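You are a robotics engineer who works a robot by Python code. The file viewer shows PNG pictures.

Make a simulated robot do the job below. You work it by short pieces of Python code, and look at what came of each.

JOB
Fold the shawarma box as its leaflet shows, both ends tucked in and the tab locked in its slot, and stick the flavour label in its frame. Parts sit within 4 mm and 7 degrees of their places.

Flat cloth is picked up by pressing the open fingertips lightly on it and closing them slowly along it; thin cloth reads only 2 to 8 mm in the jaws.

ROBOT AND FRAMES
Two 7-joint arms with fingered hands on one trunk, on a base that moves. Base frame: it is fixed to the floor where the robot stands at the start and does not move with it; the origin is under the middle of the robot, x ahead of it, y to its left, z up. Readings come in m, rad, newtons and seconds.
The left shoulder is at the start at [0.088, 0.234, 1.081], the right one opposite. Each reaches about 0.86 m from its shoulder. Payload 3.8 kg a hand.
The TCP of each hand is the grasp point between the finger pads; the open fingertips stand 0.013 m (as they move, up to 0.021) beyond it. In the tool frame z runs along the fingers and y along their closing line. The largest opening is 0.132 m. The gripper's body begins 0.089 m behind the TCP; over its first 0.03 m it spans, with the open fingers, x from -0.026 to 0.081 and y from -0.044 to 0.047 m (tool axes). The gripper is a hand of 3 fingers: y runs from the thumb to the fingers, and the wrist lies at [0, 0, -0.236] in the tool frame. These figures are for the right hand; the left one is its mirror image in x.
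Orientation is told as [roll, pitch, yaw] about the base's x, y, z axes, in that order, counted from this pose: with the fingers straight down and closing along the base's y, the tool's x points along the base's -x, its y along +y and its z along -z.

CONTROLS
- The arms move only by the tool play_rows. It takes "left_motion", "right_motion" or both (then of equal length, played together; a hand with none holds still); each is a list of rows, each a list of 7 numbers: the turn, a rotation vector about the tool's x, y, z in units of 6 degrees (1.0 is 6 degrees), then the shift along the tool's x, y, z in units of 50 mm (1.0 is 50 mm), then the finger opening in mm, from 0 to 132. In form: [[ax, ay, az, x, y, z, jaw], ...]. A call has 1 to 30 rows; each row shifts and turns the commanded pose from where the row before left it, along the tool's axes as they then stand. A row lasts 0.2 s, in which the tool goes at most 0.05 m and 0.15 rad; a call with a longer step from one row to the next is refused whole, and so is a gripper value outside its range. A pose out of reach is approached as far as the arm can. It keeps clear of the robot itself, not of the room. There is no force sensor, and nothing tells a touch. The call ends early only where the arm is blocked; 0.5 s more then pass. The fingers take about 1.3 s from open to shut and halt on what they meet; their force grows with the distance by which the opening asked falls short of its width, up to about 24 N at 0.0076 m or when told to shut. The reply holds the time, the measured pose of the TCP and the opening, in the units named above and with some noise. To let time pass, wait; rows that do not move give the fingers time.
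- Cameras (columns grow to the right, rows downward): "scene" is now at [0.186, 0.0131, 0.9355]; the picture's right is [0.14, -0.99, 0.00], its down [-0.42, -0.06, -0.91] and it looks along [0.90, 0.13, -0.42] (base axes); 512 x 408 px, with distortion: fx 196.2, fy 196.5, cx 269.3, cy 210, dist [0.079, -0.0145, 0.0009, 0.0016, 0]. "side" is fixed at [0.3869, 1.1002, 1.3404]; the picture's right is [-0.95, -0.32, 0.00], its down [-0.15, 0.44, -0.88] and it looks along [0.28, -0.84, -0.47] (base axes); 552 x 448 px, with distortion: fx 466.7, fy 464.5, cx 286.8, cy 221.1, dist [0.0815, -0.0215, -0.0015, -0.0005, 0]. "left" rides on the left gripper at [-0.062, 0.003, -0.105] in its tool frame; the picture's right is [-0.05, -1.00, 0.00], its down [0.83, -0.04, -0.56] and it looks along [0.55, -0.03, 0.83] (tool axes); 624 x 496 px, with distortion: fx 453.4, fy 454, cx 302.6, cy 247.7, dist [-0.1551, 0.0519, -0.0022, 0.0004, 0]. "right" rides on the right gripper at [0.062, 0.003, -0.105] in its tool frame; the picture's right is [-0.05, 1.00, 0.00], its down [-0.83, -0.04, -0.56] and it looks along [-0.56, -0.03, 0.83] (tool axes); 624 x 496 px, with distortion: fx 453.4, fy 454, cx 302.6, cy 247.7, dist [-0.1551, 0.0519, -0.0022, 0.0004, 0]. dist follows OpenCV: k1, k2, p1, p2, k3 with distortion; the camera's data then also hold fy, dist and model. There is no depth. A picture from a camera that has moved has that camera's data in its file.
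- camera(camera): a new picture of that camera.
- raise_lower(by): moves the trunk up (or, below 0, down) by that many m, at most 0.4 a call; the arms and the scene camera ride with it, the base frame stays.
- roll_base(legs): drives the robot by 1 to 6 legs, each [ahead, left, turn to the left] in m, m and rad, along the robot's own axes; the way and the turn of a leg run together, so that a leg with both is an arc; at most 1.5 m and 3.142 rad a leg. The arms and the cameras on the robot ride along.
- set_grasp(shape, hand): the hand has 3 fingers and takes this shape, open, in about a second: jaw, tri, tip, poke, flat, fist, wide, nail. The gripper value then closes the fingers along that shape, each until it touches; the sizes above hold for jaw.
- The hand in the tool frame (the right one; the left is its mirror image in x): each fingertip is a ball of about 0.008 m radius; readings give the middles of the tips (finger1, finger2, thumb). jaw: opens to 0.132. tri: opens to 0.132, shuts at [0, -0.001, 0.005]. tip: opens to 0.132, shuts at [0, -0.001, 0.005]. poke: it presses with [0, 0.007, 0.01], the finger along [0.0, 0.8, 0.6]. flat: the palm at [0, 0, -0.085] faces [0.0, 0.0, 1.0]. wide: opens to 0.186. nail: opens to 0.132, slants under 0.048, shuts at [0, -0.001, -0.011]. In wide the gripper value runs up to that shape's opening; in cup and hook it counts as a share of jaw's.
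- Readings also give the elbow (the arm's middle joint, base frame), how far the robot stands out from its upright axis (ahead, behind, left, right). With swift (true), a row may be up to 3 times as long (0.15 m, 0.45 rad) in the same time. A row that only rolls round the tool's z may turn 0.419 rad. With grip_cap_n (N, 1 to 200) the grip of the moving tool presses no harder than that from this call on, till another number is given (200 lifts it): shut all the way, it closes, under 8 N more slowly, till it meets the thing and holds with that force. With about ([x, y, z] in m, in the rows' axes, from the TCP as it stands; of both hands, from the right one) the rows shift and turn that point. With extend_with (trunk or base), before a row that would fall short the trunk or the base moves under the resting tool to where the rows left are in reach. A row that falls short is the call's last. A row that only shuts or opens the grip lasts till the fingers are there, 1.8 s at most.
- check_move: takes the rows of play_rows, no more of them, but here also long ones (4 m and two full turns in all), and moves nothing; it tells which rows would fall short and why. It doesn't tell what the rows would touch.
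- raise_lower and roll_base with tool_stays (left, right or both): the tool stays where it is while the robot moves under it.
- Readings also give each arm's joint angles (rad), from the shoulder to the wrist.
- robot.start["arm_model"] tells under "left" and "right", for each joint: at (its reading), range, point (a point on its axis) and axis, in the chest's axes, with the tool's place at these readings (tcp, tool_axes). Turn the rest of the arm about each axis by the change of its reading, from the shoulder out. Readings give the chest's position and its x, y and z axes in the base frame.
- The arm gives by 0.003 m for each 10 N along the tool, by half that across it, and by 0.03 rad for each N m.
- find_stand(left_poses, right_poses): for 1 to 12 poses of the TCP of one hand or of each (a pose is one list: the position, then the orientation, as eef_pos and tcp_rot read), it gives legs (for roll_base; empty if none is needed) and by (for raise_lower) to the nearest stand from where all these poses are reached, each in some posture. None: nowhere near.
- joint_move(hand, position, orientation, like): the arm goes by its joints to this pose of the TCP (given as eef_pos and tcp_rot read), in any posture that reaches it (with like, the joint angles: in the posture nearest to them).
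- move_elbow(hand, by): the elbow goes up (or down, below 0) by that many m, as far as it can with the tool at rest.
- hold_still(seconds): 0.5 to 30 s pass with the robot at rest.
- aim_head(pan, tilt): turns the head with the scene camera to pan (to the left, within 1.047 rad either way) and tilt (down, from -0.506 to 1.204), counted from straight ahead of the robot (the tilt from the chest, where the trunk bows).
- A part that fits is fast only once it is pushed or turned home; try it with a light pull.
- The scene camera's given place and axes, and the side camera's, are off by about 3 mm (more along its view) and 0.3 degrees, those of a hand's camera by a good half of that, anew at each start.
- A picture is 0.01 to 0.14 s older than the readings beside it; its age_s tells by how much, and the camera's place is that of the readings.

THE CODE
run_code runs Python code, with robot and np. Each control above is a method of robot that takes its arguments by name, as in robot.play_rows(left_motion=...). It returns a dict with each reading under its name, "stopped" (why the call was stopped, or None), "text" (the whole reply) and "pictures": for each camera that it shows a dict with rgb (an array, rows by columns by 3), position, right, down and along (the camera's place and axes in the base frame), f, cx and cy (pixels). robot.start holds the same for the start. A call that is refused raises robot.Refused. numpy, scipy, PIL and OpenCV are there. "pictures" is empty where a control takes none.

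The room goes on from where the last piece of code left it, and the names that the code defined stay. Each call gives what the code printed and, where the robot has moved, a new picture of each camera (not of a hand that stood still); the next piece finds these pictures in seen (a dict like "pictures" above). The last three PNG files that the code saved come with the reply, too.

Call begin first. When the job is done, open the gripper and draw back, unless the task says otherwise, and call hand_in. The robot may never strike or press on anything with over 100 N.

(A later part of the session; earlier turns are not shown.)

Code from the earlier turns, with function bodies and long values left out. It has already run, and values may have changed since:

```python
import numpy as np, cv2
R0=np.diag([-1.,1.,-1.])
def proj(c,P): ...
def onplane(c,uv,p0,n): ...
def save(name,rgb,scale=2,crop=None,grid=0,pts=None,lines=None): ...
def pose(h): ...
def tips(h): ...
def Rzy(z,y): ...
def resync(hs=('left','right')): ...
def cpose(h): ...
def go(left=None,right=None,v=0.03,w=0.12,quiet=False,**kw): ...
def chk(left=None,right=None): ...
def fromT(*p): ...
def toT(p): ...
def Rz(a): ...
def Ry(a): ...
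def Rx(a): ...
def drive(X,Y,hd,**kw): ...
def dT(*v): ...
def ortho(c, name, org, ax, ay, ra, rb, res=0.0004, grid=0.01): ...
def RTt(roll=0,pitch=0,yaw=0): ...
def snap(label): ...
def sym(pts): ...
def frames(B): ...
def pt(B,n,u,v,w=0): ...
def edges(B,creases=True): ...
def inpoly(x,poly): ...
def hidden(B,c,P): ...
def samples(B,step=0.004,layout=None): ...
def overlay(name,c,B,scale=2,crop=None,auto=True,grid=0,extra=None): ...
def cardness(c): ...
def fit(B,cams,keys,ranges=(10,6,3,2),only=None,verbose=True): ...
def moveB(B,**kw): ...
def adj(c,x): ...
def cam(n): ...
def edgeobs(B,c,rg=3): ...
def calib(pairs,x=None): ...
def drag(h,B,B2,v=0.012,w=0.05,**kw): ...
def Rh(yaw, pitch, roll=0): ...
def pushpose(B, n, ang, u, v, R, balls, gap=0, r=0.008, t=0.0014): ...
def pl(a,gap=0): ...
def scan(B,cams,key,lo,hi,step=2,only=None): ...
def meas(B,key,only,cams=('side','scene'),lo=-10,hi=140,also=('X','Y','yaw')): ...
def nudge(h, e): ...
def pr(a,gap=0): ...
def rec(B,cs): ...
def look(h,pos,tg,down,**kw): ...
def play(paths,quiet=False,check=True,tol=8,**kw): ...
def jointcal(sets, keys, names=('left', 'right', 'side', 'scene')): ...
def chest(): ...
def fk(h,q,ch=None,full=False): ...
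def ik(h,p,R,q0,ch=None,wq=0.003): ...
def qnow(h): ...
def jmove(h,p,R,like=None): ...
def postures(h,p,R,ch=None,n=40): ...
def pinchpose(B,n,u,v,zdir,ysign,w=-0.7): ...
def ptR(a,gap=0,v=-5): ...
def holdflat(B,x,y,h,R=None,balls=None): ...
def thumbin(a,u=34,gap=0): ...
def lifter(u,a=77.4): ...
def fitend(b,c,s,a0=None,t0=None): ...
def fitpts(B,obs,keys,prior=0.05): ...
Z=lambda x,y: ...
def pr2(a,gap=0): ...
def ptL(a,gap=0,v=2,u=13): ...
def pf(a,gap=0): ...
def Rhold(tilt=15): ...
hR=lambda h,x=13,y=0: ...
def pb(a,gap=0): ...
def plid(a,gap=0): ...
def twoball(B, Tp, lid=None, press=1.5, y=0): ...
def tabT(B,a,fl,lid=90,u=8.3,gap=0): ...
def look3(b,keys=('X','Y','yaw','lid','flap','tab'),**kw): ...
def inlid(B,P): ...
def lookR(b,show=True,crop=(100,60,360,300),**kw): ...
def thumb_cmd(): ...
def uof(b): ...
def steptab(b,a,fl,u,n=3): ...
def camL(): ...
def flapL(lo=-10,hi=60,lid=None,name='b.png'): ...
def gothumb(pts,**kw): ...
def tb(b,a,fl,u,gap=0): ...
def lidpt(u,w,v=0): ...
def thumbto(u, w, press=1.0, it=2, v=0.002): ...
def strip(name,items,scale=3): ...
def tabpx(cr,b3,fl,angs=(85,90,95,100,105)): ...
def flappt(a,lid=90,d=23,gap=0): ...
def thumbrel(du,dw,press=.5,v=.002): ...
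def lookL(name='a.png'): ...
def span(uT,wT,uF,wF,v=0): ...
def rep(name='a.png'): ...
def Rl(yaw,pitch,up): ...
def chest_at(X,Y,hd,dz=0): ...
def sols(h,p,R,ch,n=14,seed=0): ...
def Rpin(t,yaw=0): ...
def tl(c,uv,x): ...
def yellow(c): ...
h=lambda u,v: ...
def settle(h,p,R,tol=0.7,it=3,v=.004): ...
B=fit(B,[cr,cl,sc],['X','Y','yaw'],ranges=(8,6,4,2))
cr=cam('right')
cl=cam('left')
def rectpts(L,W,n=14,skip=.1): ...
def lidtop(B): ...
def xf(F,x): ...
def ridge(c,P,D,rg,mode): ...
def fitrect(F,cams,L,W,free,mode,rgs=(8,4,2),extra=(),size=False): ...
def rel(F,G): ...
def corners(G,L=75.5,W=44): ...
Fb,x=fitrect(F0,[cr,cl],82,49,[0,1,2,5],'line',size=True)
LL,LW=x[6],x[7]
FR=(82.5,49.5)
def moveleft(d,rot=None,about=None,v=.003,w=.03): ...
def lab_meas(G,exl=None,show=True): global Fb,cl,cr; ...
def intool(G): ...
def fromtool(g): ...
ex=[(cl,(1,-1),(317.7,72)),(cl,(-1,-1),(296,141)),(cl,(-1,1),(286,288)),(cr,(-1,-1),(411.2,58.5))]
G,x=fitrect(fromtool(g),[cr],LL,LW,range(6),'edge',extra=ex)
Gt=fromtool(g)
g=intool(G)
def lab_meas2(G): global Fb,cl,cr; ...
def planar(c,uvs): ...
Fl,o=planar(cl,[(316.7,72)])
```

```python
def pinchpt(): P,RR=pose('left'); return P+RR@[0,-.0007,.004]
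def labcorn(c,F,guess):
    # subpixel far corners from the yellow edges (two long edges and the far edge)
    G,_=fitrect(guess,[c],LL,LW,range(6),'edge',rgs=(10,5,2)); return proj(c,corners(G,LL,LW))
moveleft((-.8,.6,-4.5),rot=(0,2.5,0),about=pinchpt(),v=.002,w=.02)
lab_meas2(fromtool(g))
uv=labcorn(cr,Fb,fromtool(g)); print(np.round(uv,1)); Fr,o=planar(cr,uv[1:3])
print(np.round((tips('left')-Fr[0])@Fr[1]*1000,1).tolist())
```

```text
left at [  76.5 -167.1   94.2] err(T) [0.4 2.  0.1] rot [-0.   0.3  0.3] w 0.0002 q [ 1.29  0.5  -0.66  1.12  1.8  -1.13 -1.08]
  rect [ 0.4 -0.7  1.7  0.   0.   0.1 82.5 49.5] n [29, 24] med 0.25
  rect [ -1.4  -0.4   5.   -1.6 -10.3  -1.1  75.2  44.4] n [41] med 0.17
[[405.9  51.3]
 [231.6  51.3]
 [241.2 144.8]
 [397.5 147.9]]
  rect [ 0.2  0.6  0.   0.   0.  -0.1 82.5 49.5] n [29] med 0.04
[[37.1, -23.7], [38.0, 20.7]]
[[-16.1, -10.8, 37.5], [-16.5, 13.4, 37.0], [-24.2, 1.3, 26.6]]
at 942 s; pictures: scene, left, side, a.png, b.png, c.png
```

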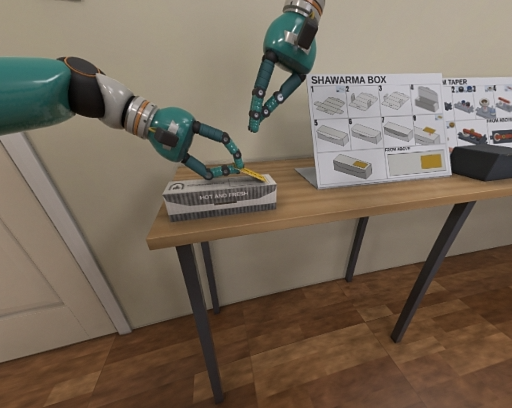

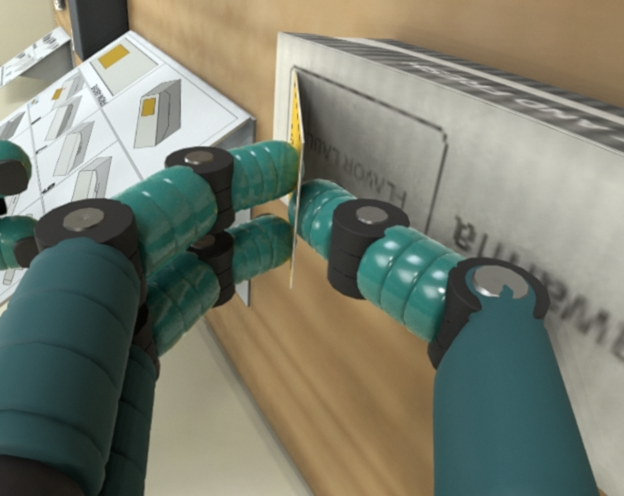

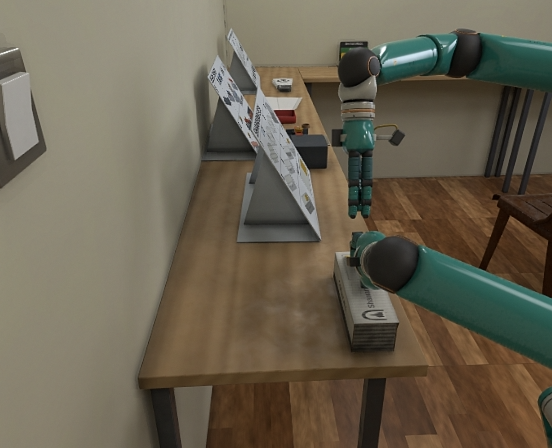

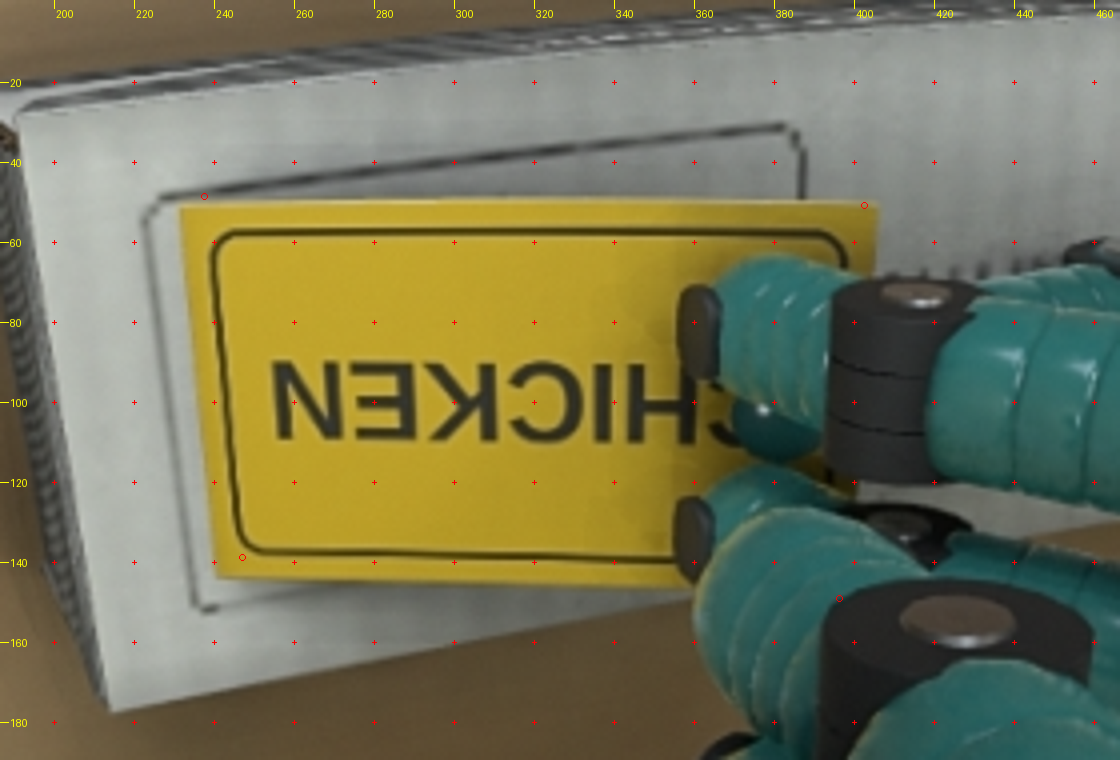

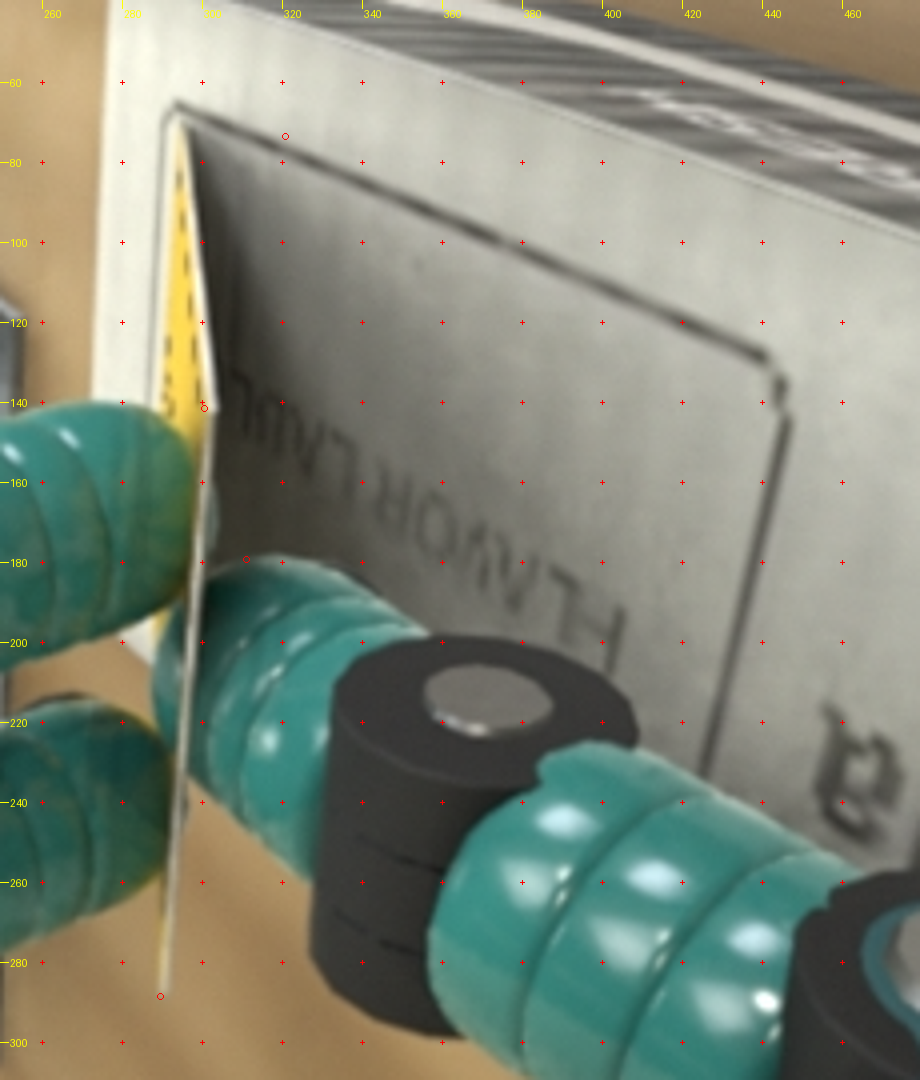

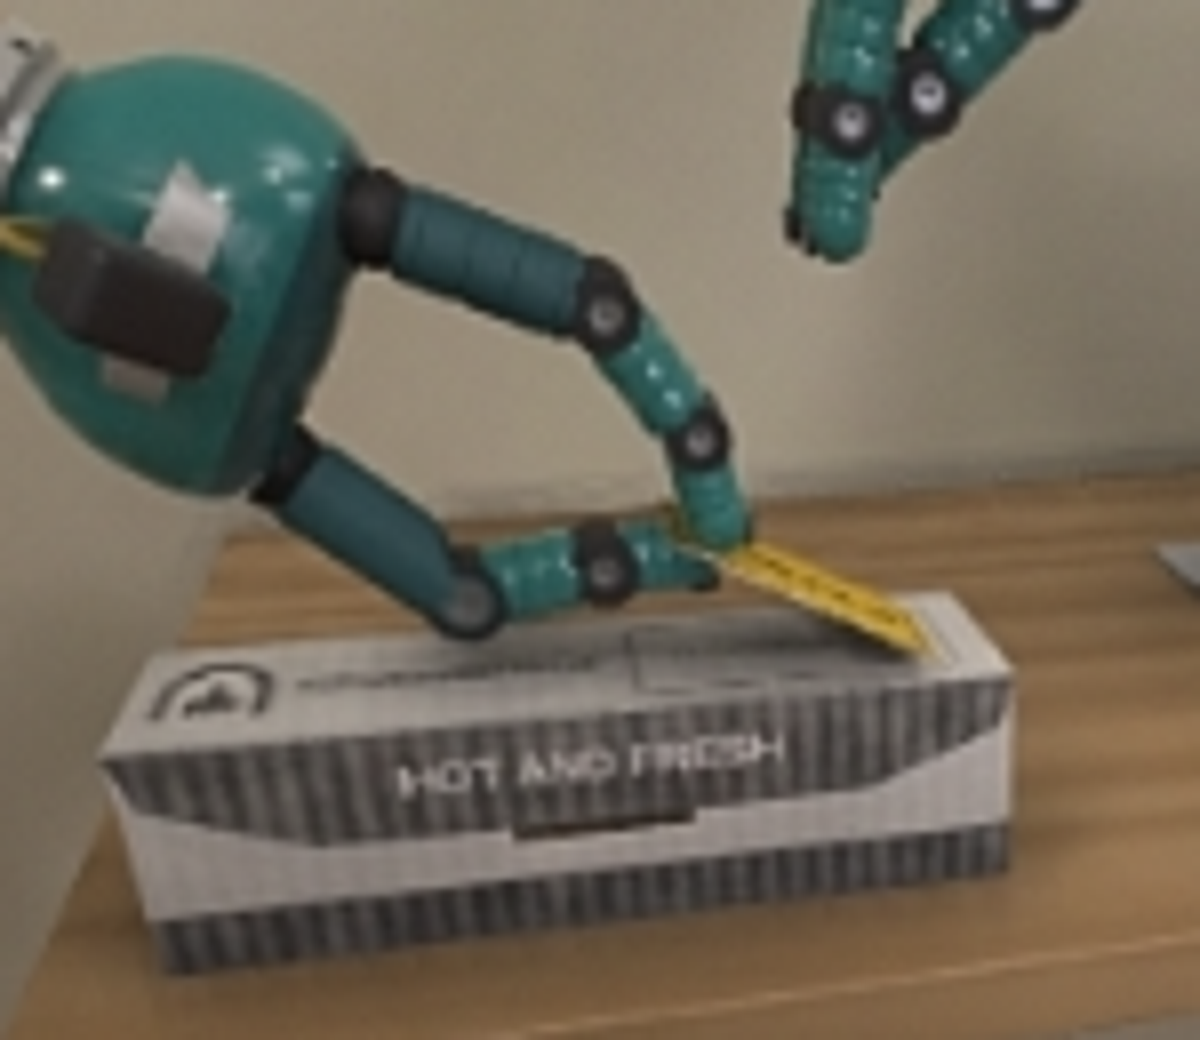

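```python
def guessG(phi,x=37.6,y=0):
    R=Fb[1]@Ry(phi); return (Fb[0]+Fb[1]@[x/1000,y/1000,0]-R@[LL/2000,0,0],R)
moveleft((-2.2,1.0,-5),rot=(0,3,0),about=pinchpt(),v=.002,w=.02)
lab_meas2(guessG(24))
uv=labcorn(cr,Fb,guessG(24)); print(np.round(uv,1)); Fr,o=planar(cr,uv[1:3])
print(np.round((tips('left')-Fr[0])@Fr[1]*1000,1).tolist())
```

```text
left at [  76.6 -165.9   88.5] err(T) [-0.4  1.  -0.8] rot [0.  0.1 0.4] w 0.0002 q [ 1.31  0.51 -0.68  1.11  1.77 -1.14 -1.05]
  rect [ 0.5 -0.5 -0.2  0.   0.   0.2 82.5 49.5] n [28, 26] med 0.6
  rect [-0.8  0.4  0.9 -1.8 -3.2 -2.2 75.2 44.4] n [41] med 0.03
[[403.9  51.2]
 [231.2  53.2]
 [240.3 146.4]
 [395.  145. ]]
  rect [ 0.6  0.8  0.   0.   0.   0.  82.5 49.5] n [29] med 0.03
[[36.9, -23.1], [38.2, 21.2]]
[[-17.5, -10.7, 31.3], [-17.0, 12.7, 31.4], [-26.2, 1.5, 20.9]]
at 943 s; pictures: scene, left, side, a.png, b.png, c.png
```

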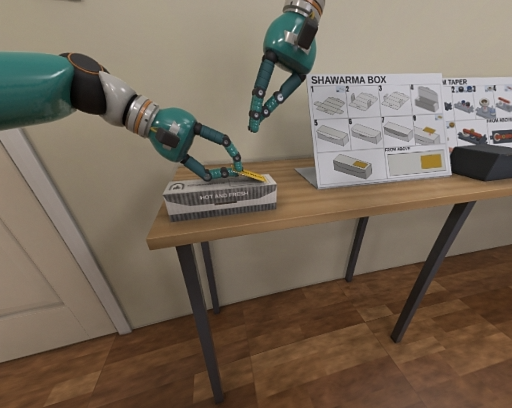

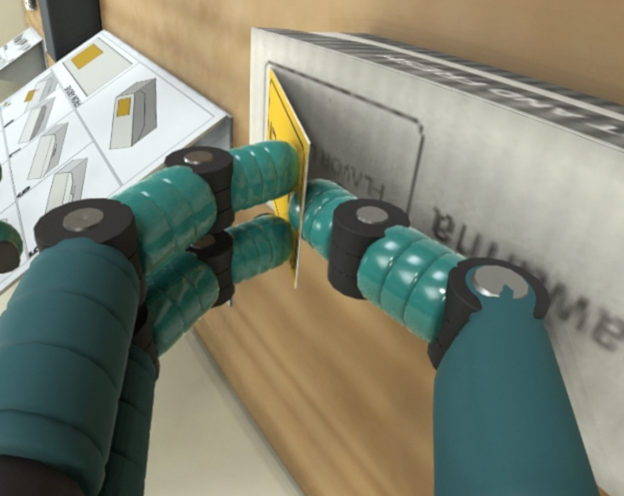

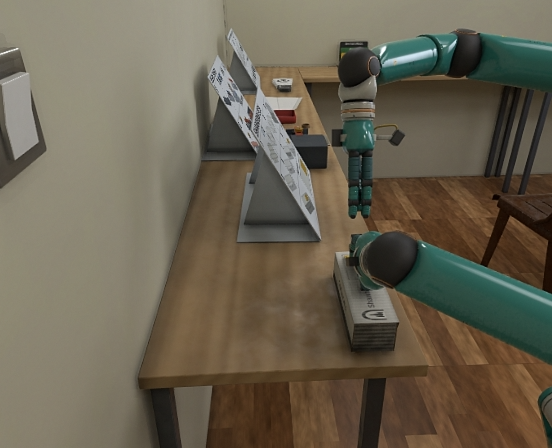

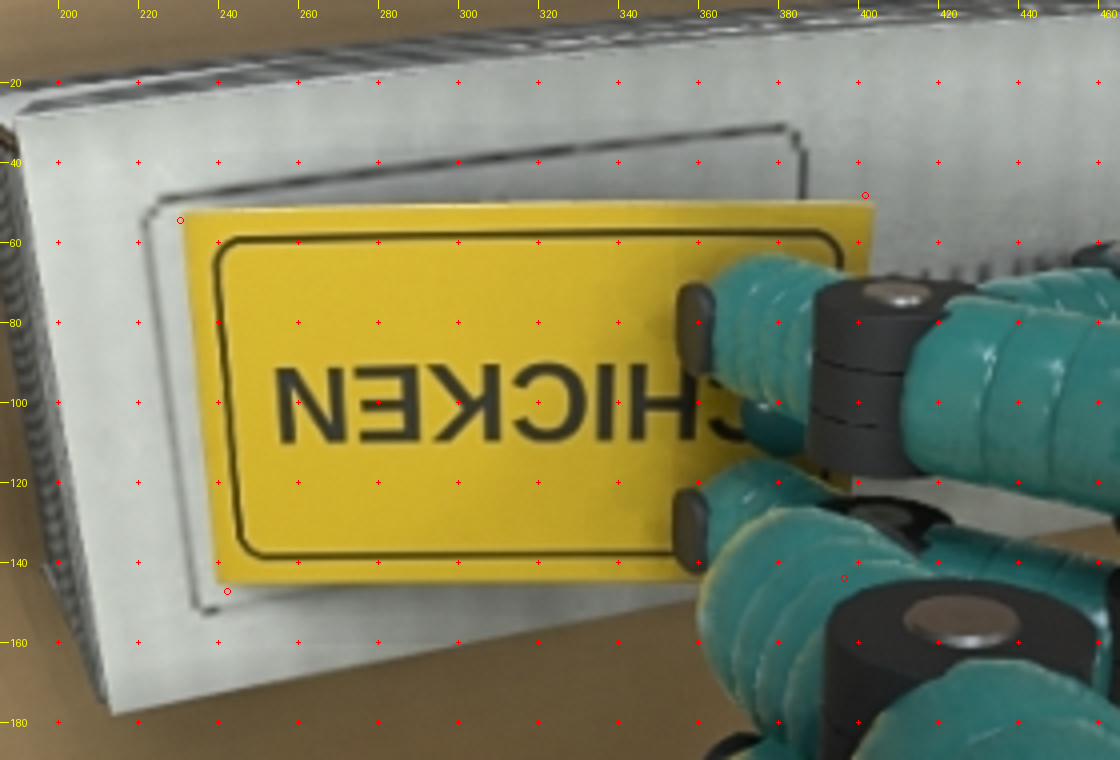

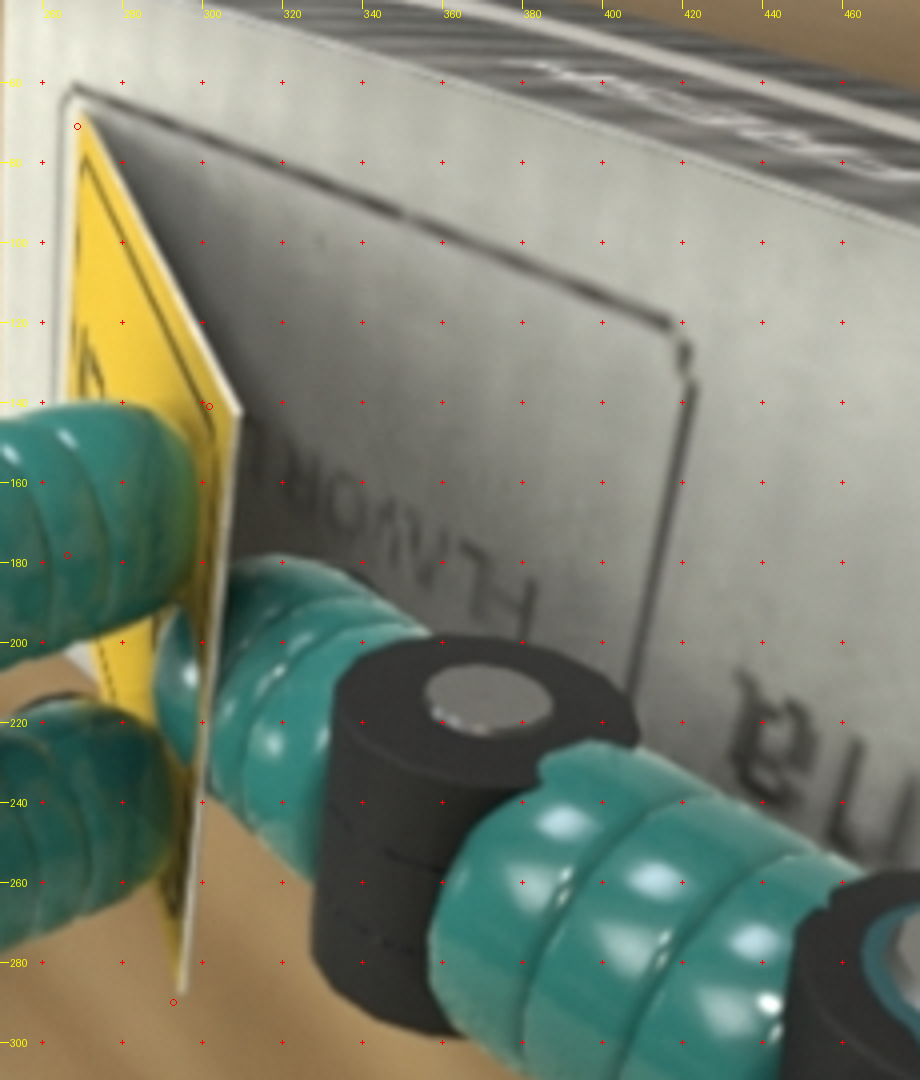

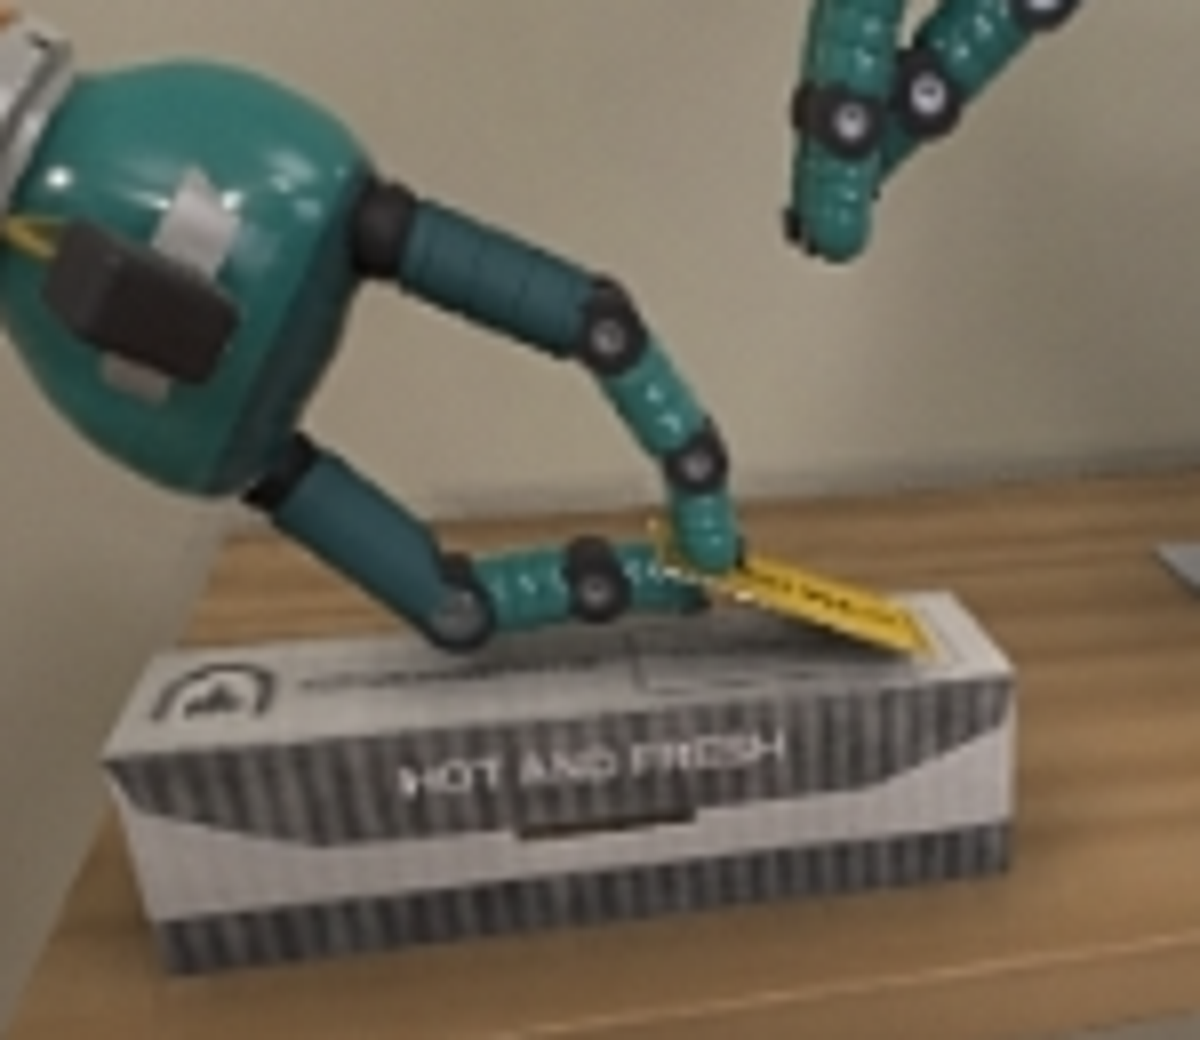

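```python
FL2=np.array([0,.023,.0156])
def pinpose(x,z,y=0,t=38,F=None):
    F=F or Fb; Q=np.column_stack([F[1][:,1],-F[1][:,0],F[1][:,2]]); R=Q@Rx(t)@R0
    return (F[0]+F[1]@np.array([x,y,z])/1000-R@FL2,R)
def infr(P): return np.round((np.atleast_2d(P)-Fb[0])@Fb[1]*1000,1).tolist()
print(infr(Fr[0]),np.round(toT(Fb[0])*1000,1)); Fb=Fr
go(right=[pinpose(38,60,-.5),pinpose(33,25,-.5)],v=.015,w=.06)
go(right=[pinpose(31.5,14.5,-.5)],v=.003); print(infr(tips('right')))
cl=cam('left'); cr=cam('right')
save('a.png',cl,3,crop=(120,0,480,310),grid=20,pts=proj(cl,tips('right'))); save('b.png',cr,2); save('c.png',cam('scene'),8,crop=(170,110,320,230))
```

```text
[[-0.1, 0.8, -0.1]] [  74.3 -191.2   59.7]
  right at [  75.9 -252.4   82.2] err(T) [ 0.7 -0.6 -0.6] rot [-0.2 -0.3 -0. ] w 0.0002 q [ 1.52  1.01 -1.22  1.24 -1.    1.14  1.95]
  right at [  75.4 -249.9   72.9] err(T) [0.4 0.4 0.6] rot [-0.2 -0.3 -0. ] w 0.0002 q [ 1.51  1.   -1.22  1.23 -1.    1.13  1.94]
[[30.0, -11.8, 14.6], [30.7, 11.6, 16.1], [40.1, -0.1, 24.8]]
at 946 s; pictures: scene, right, side, a.png, b.png, c.png
```

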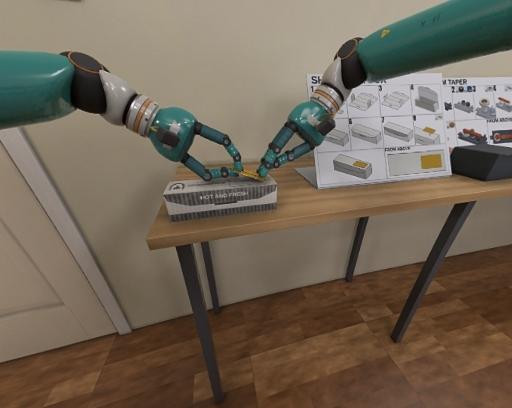

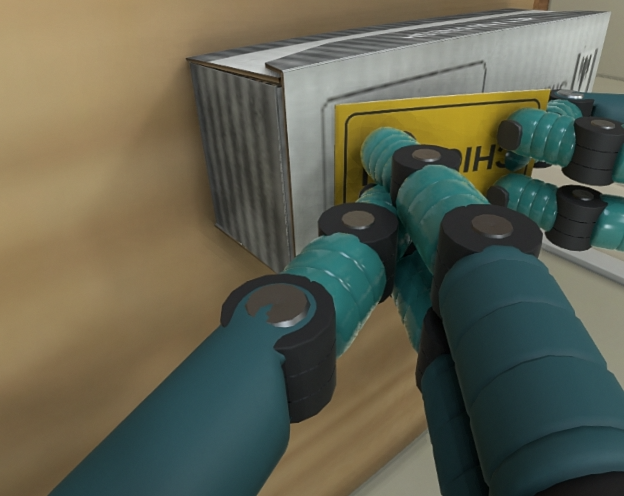

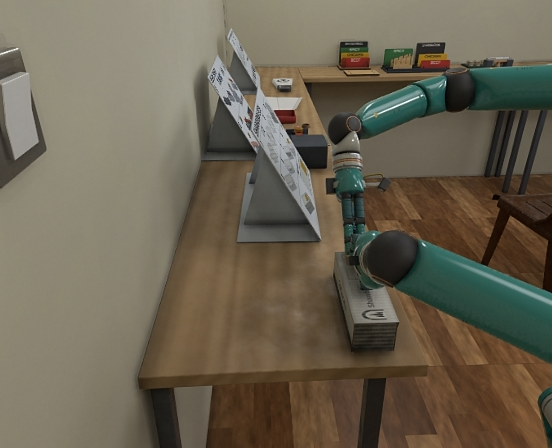

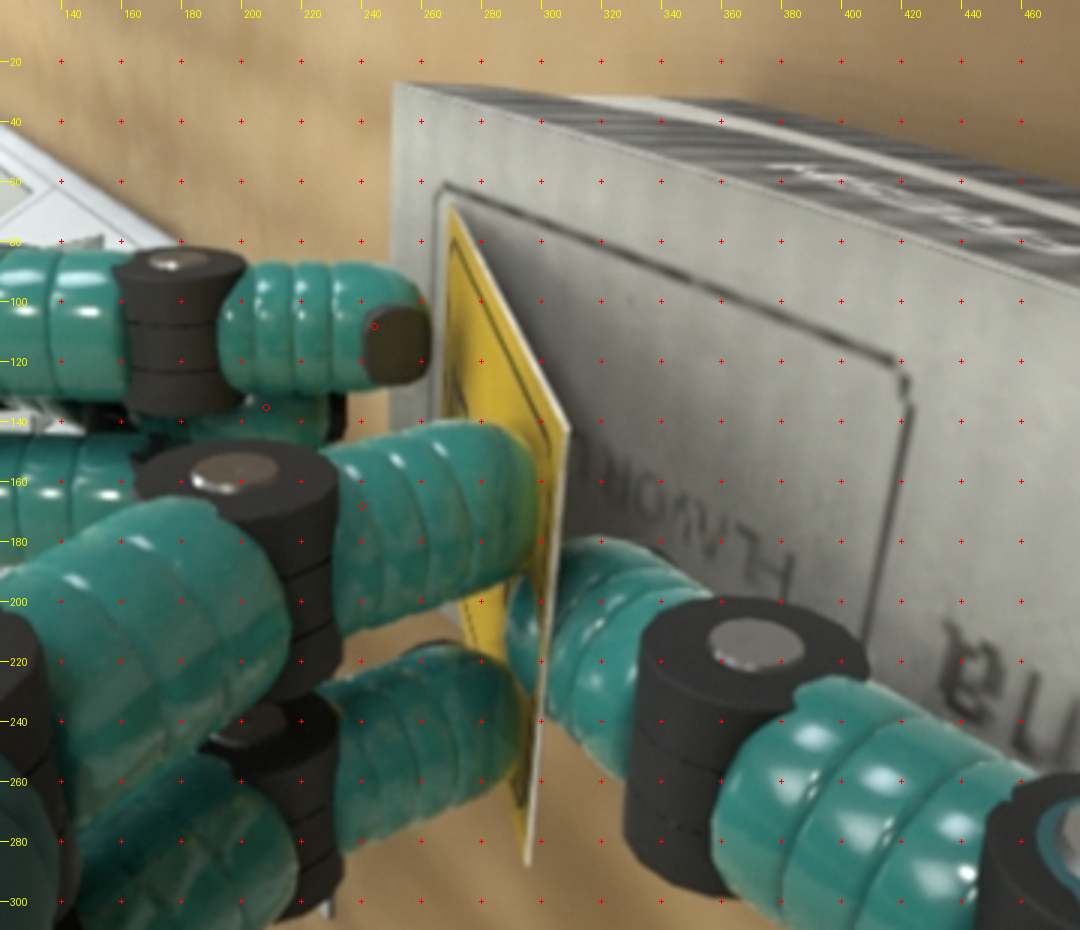

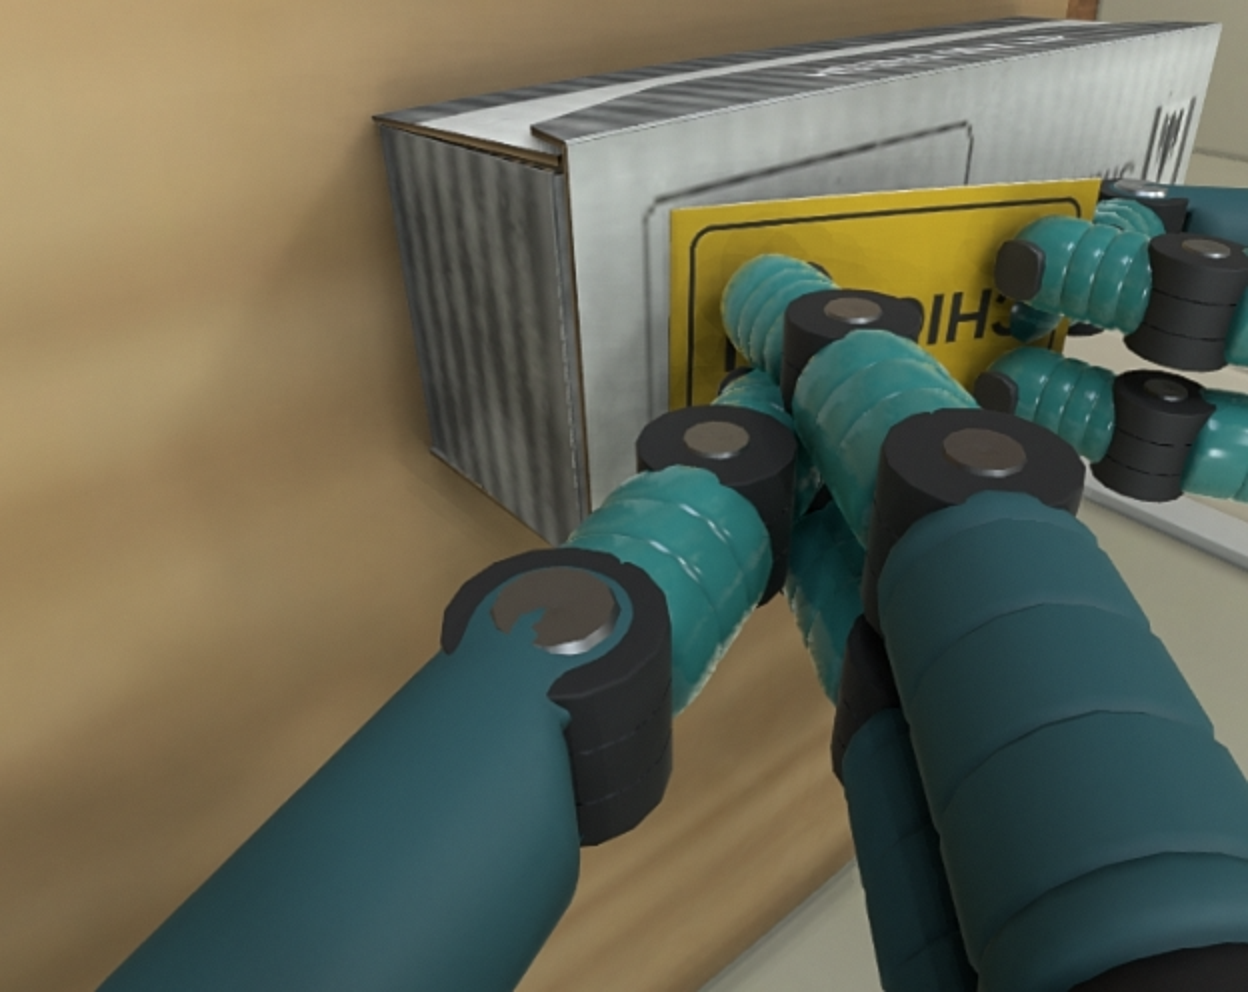

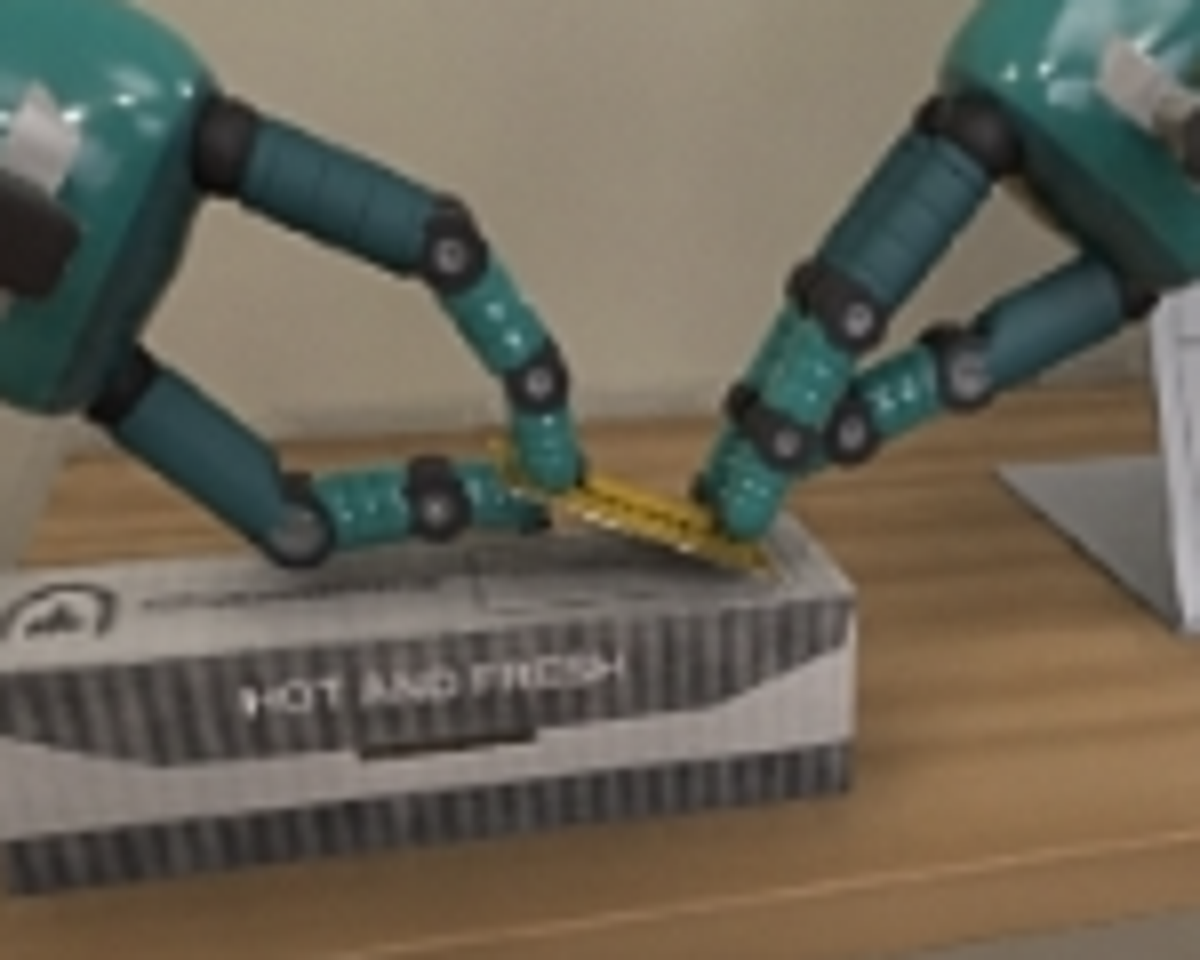

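```python
def moveright(d,v=.002):
    p,R=cpose('right'); go(right=(p+Fb[1]@np.array(d)/1000,R),v=v,quiet=True); print('  rtips',infr(tips('right')))
def look3():
    global cl,cr
    cl=cam('left'); cr=cam('right')
    save('a.png',cl,3,crop=(160,0,480,310),grid=20); save('b.png',cr,3,crop=(260,20,624,260),grid=20); save('c.png',cam('scene'),8,crop=(170,130,320,230))
moveright((.8,0,-3)); c_a=cam('left')
moveright((0,0,-2.6))
look3()
```

```text
rtips [[32.3, -10.7, 12.8], [33.0, 12.7, 14.3], [42.4, 1.1, 23.0]]
  rtips [[30.5, -11.6, 9.0], [31.2, 11.8, 10.4], [40.6, 0.1, 19.1]]
at 948 s; pictures: scene, right, side, a.png, b.png, c.png
```

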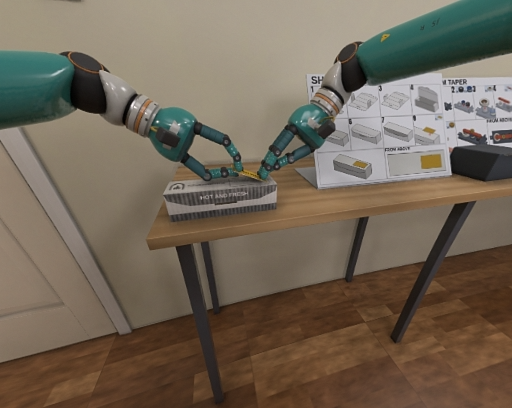

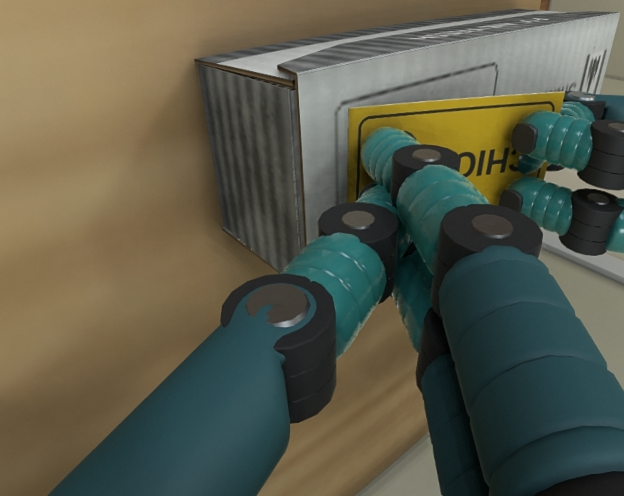

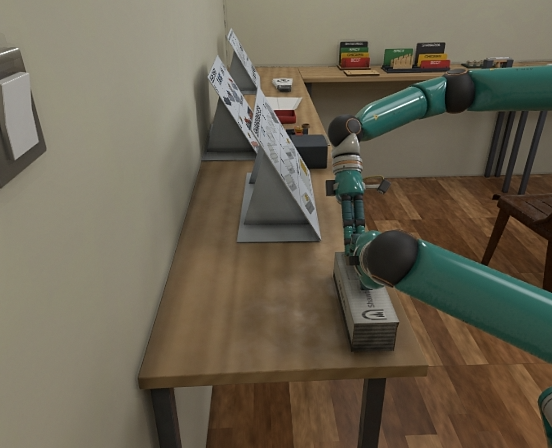

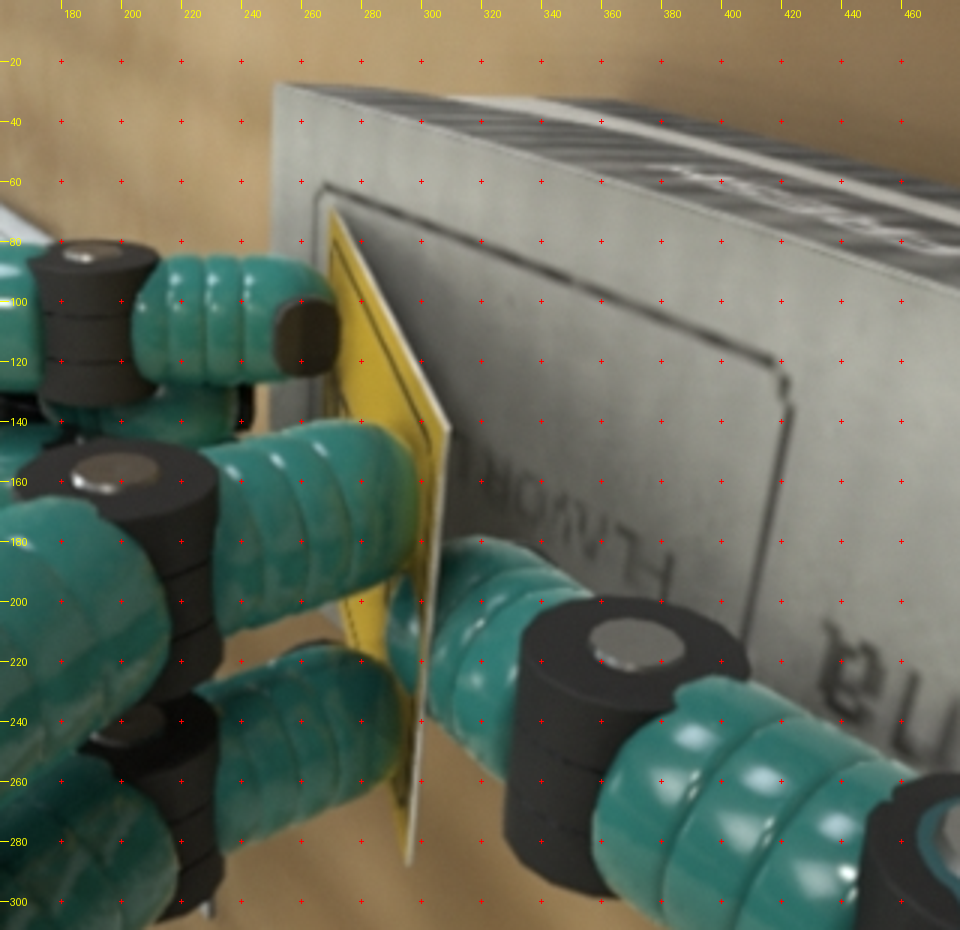

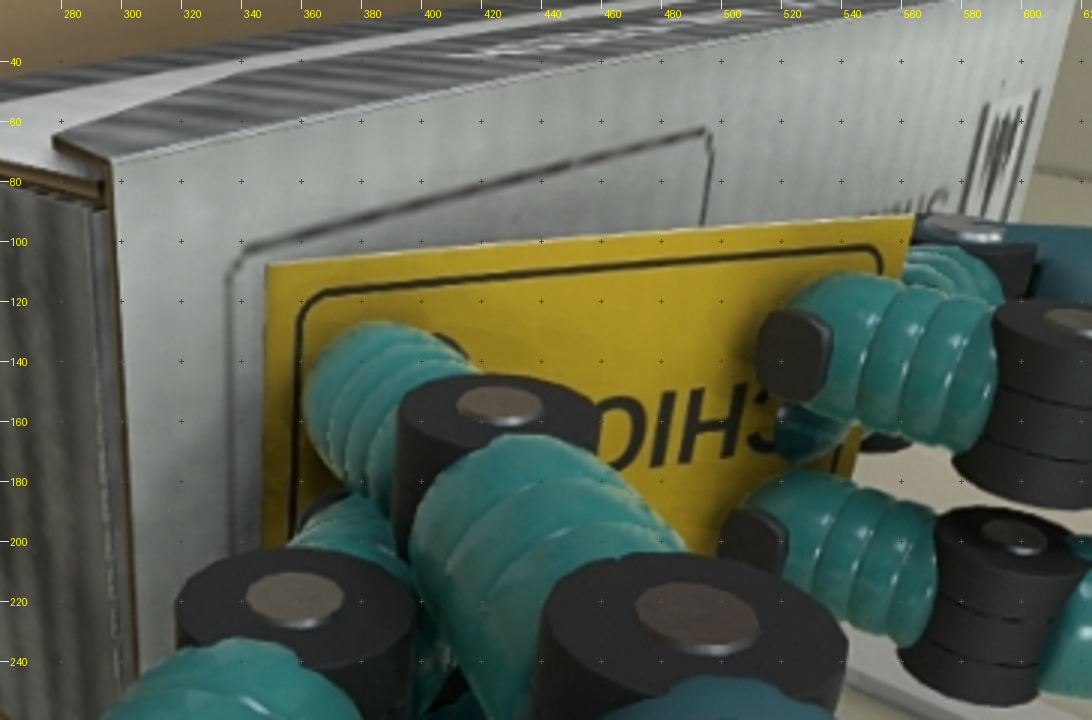

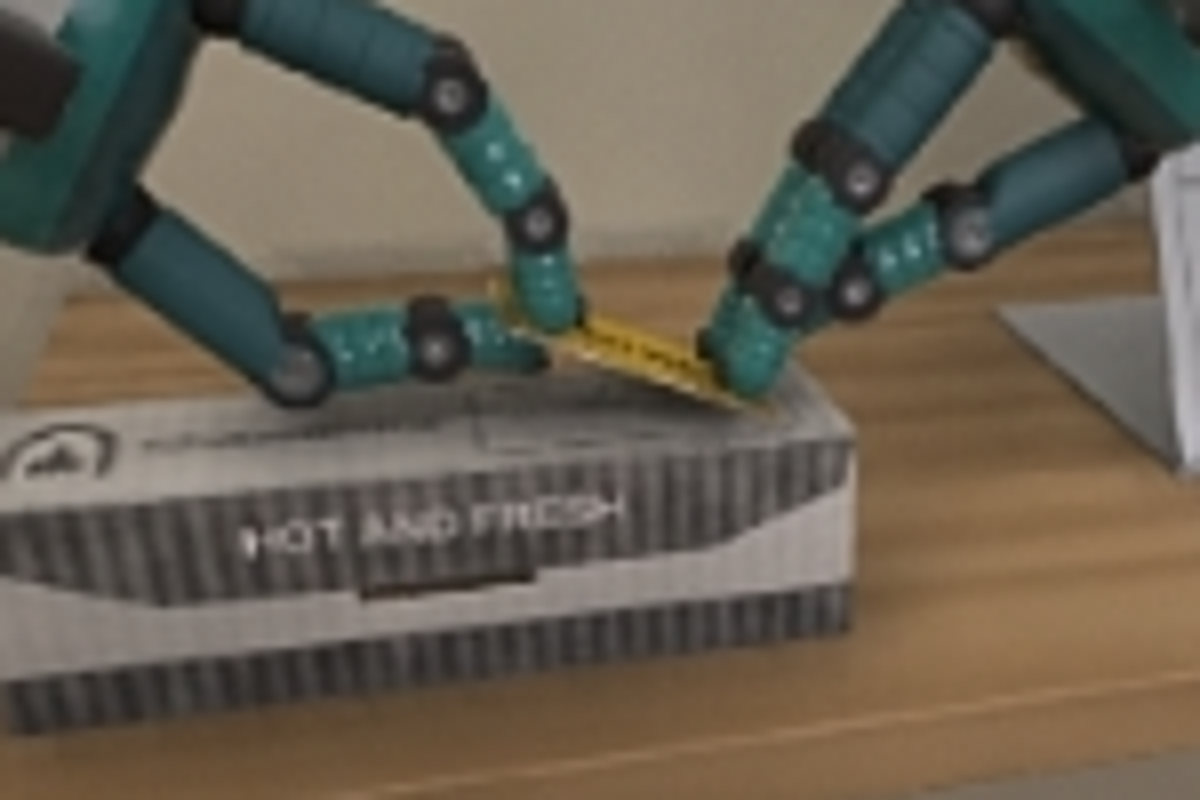

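```python
c_b=cl; r_b=cr
moveright((0,0,-2.0))
look3()
strip('c.png',[(c_b,(230,10,330,160)),(cl,(230,10,330,160)),(r_b,(260,40,380,190)),(cr,(260,40,380,190))],3)
```

```text
rtips [[31.8, -10.6, 9.6], [32.2, 12.5, 11.4], [42.7, 0.7, 20.2]]
at 948 s; pictures: scene, side, a.png, b.png, c.png
```

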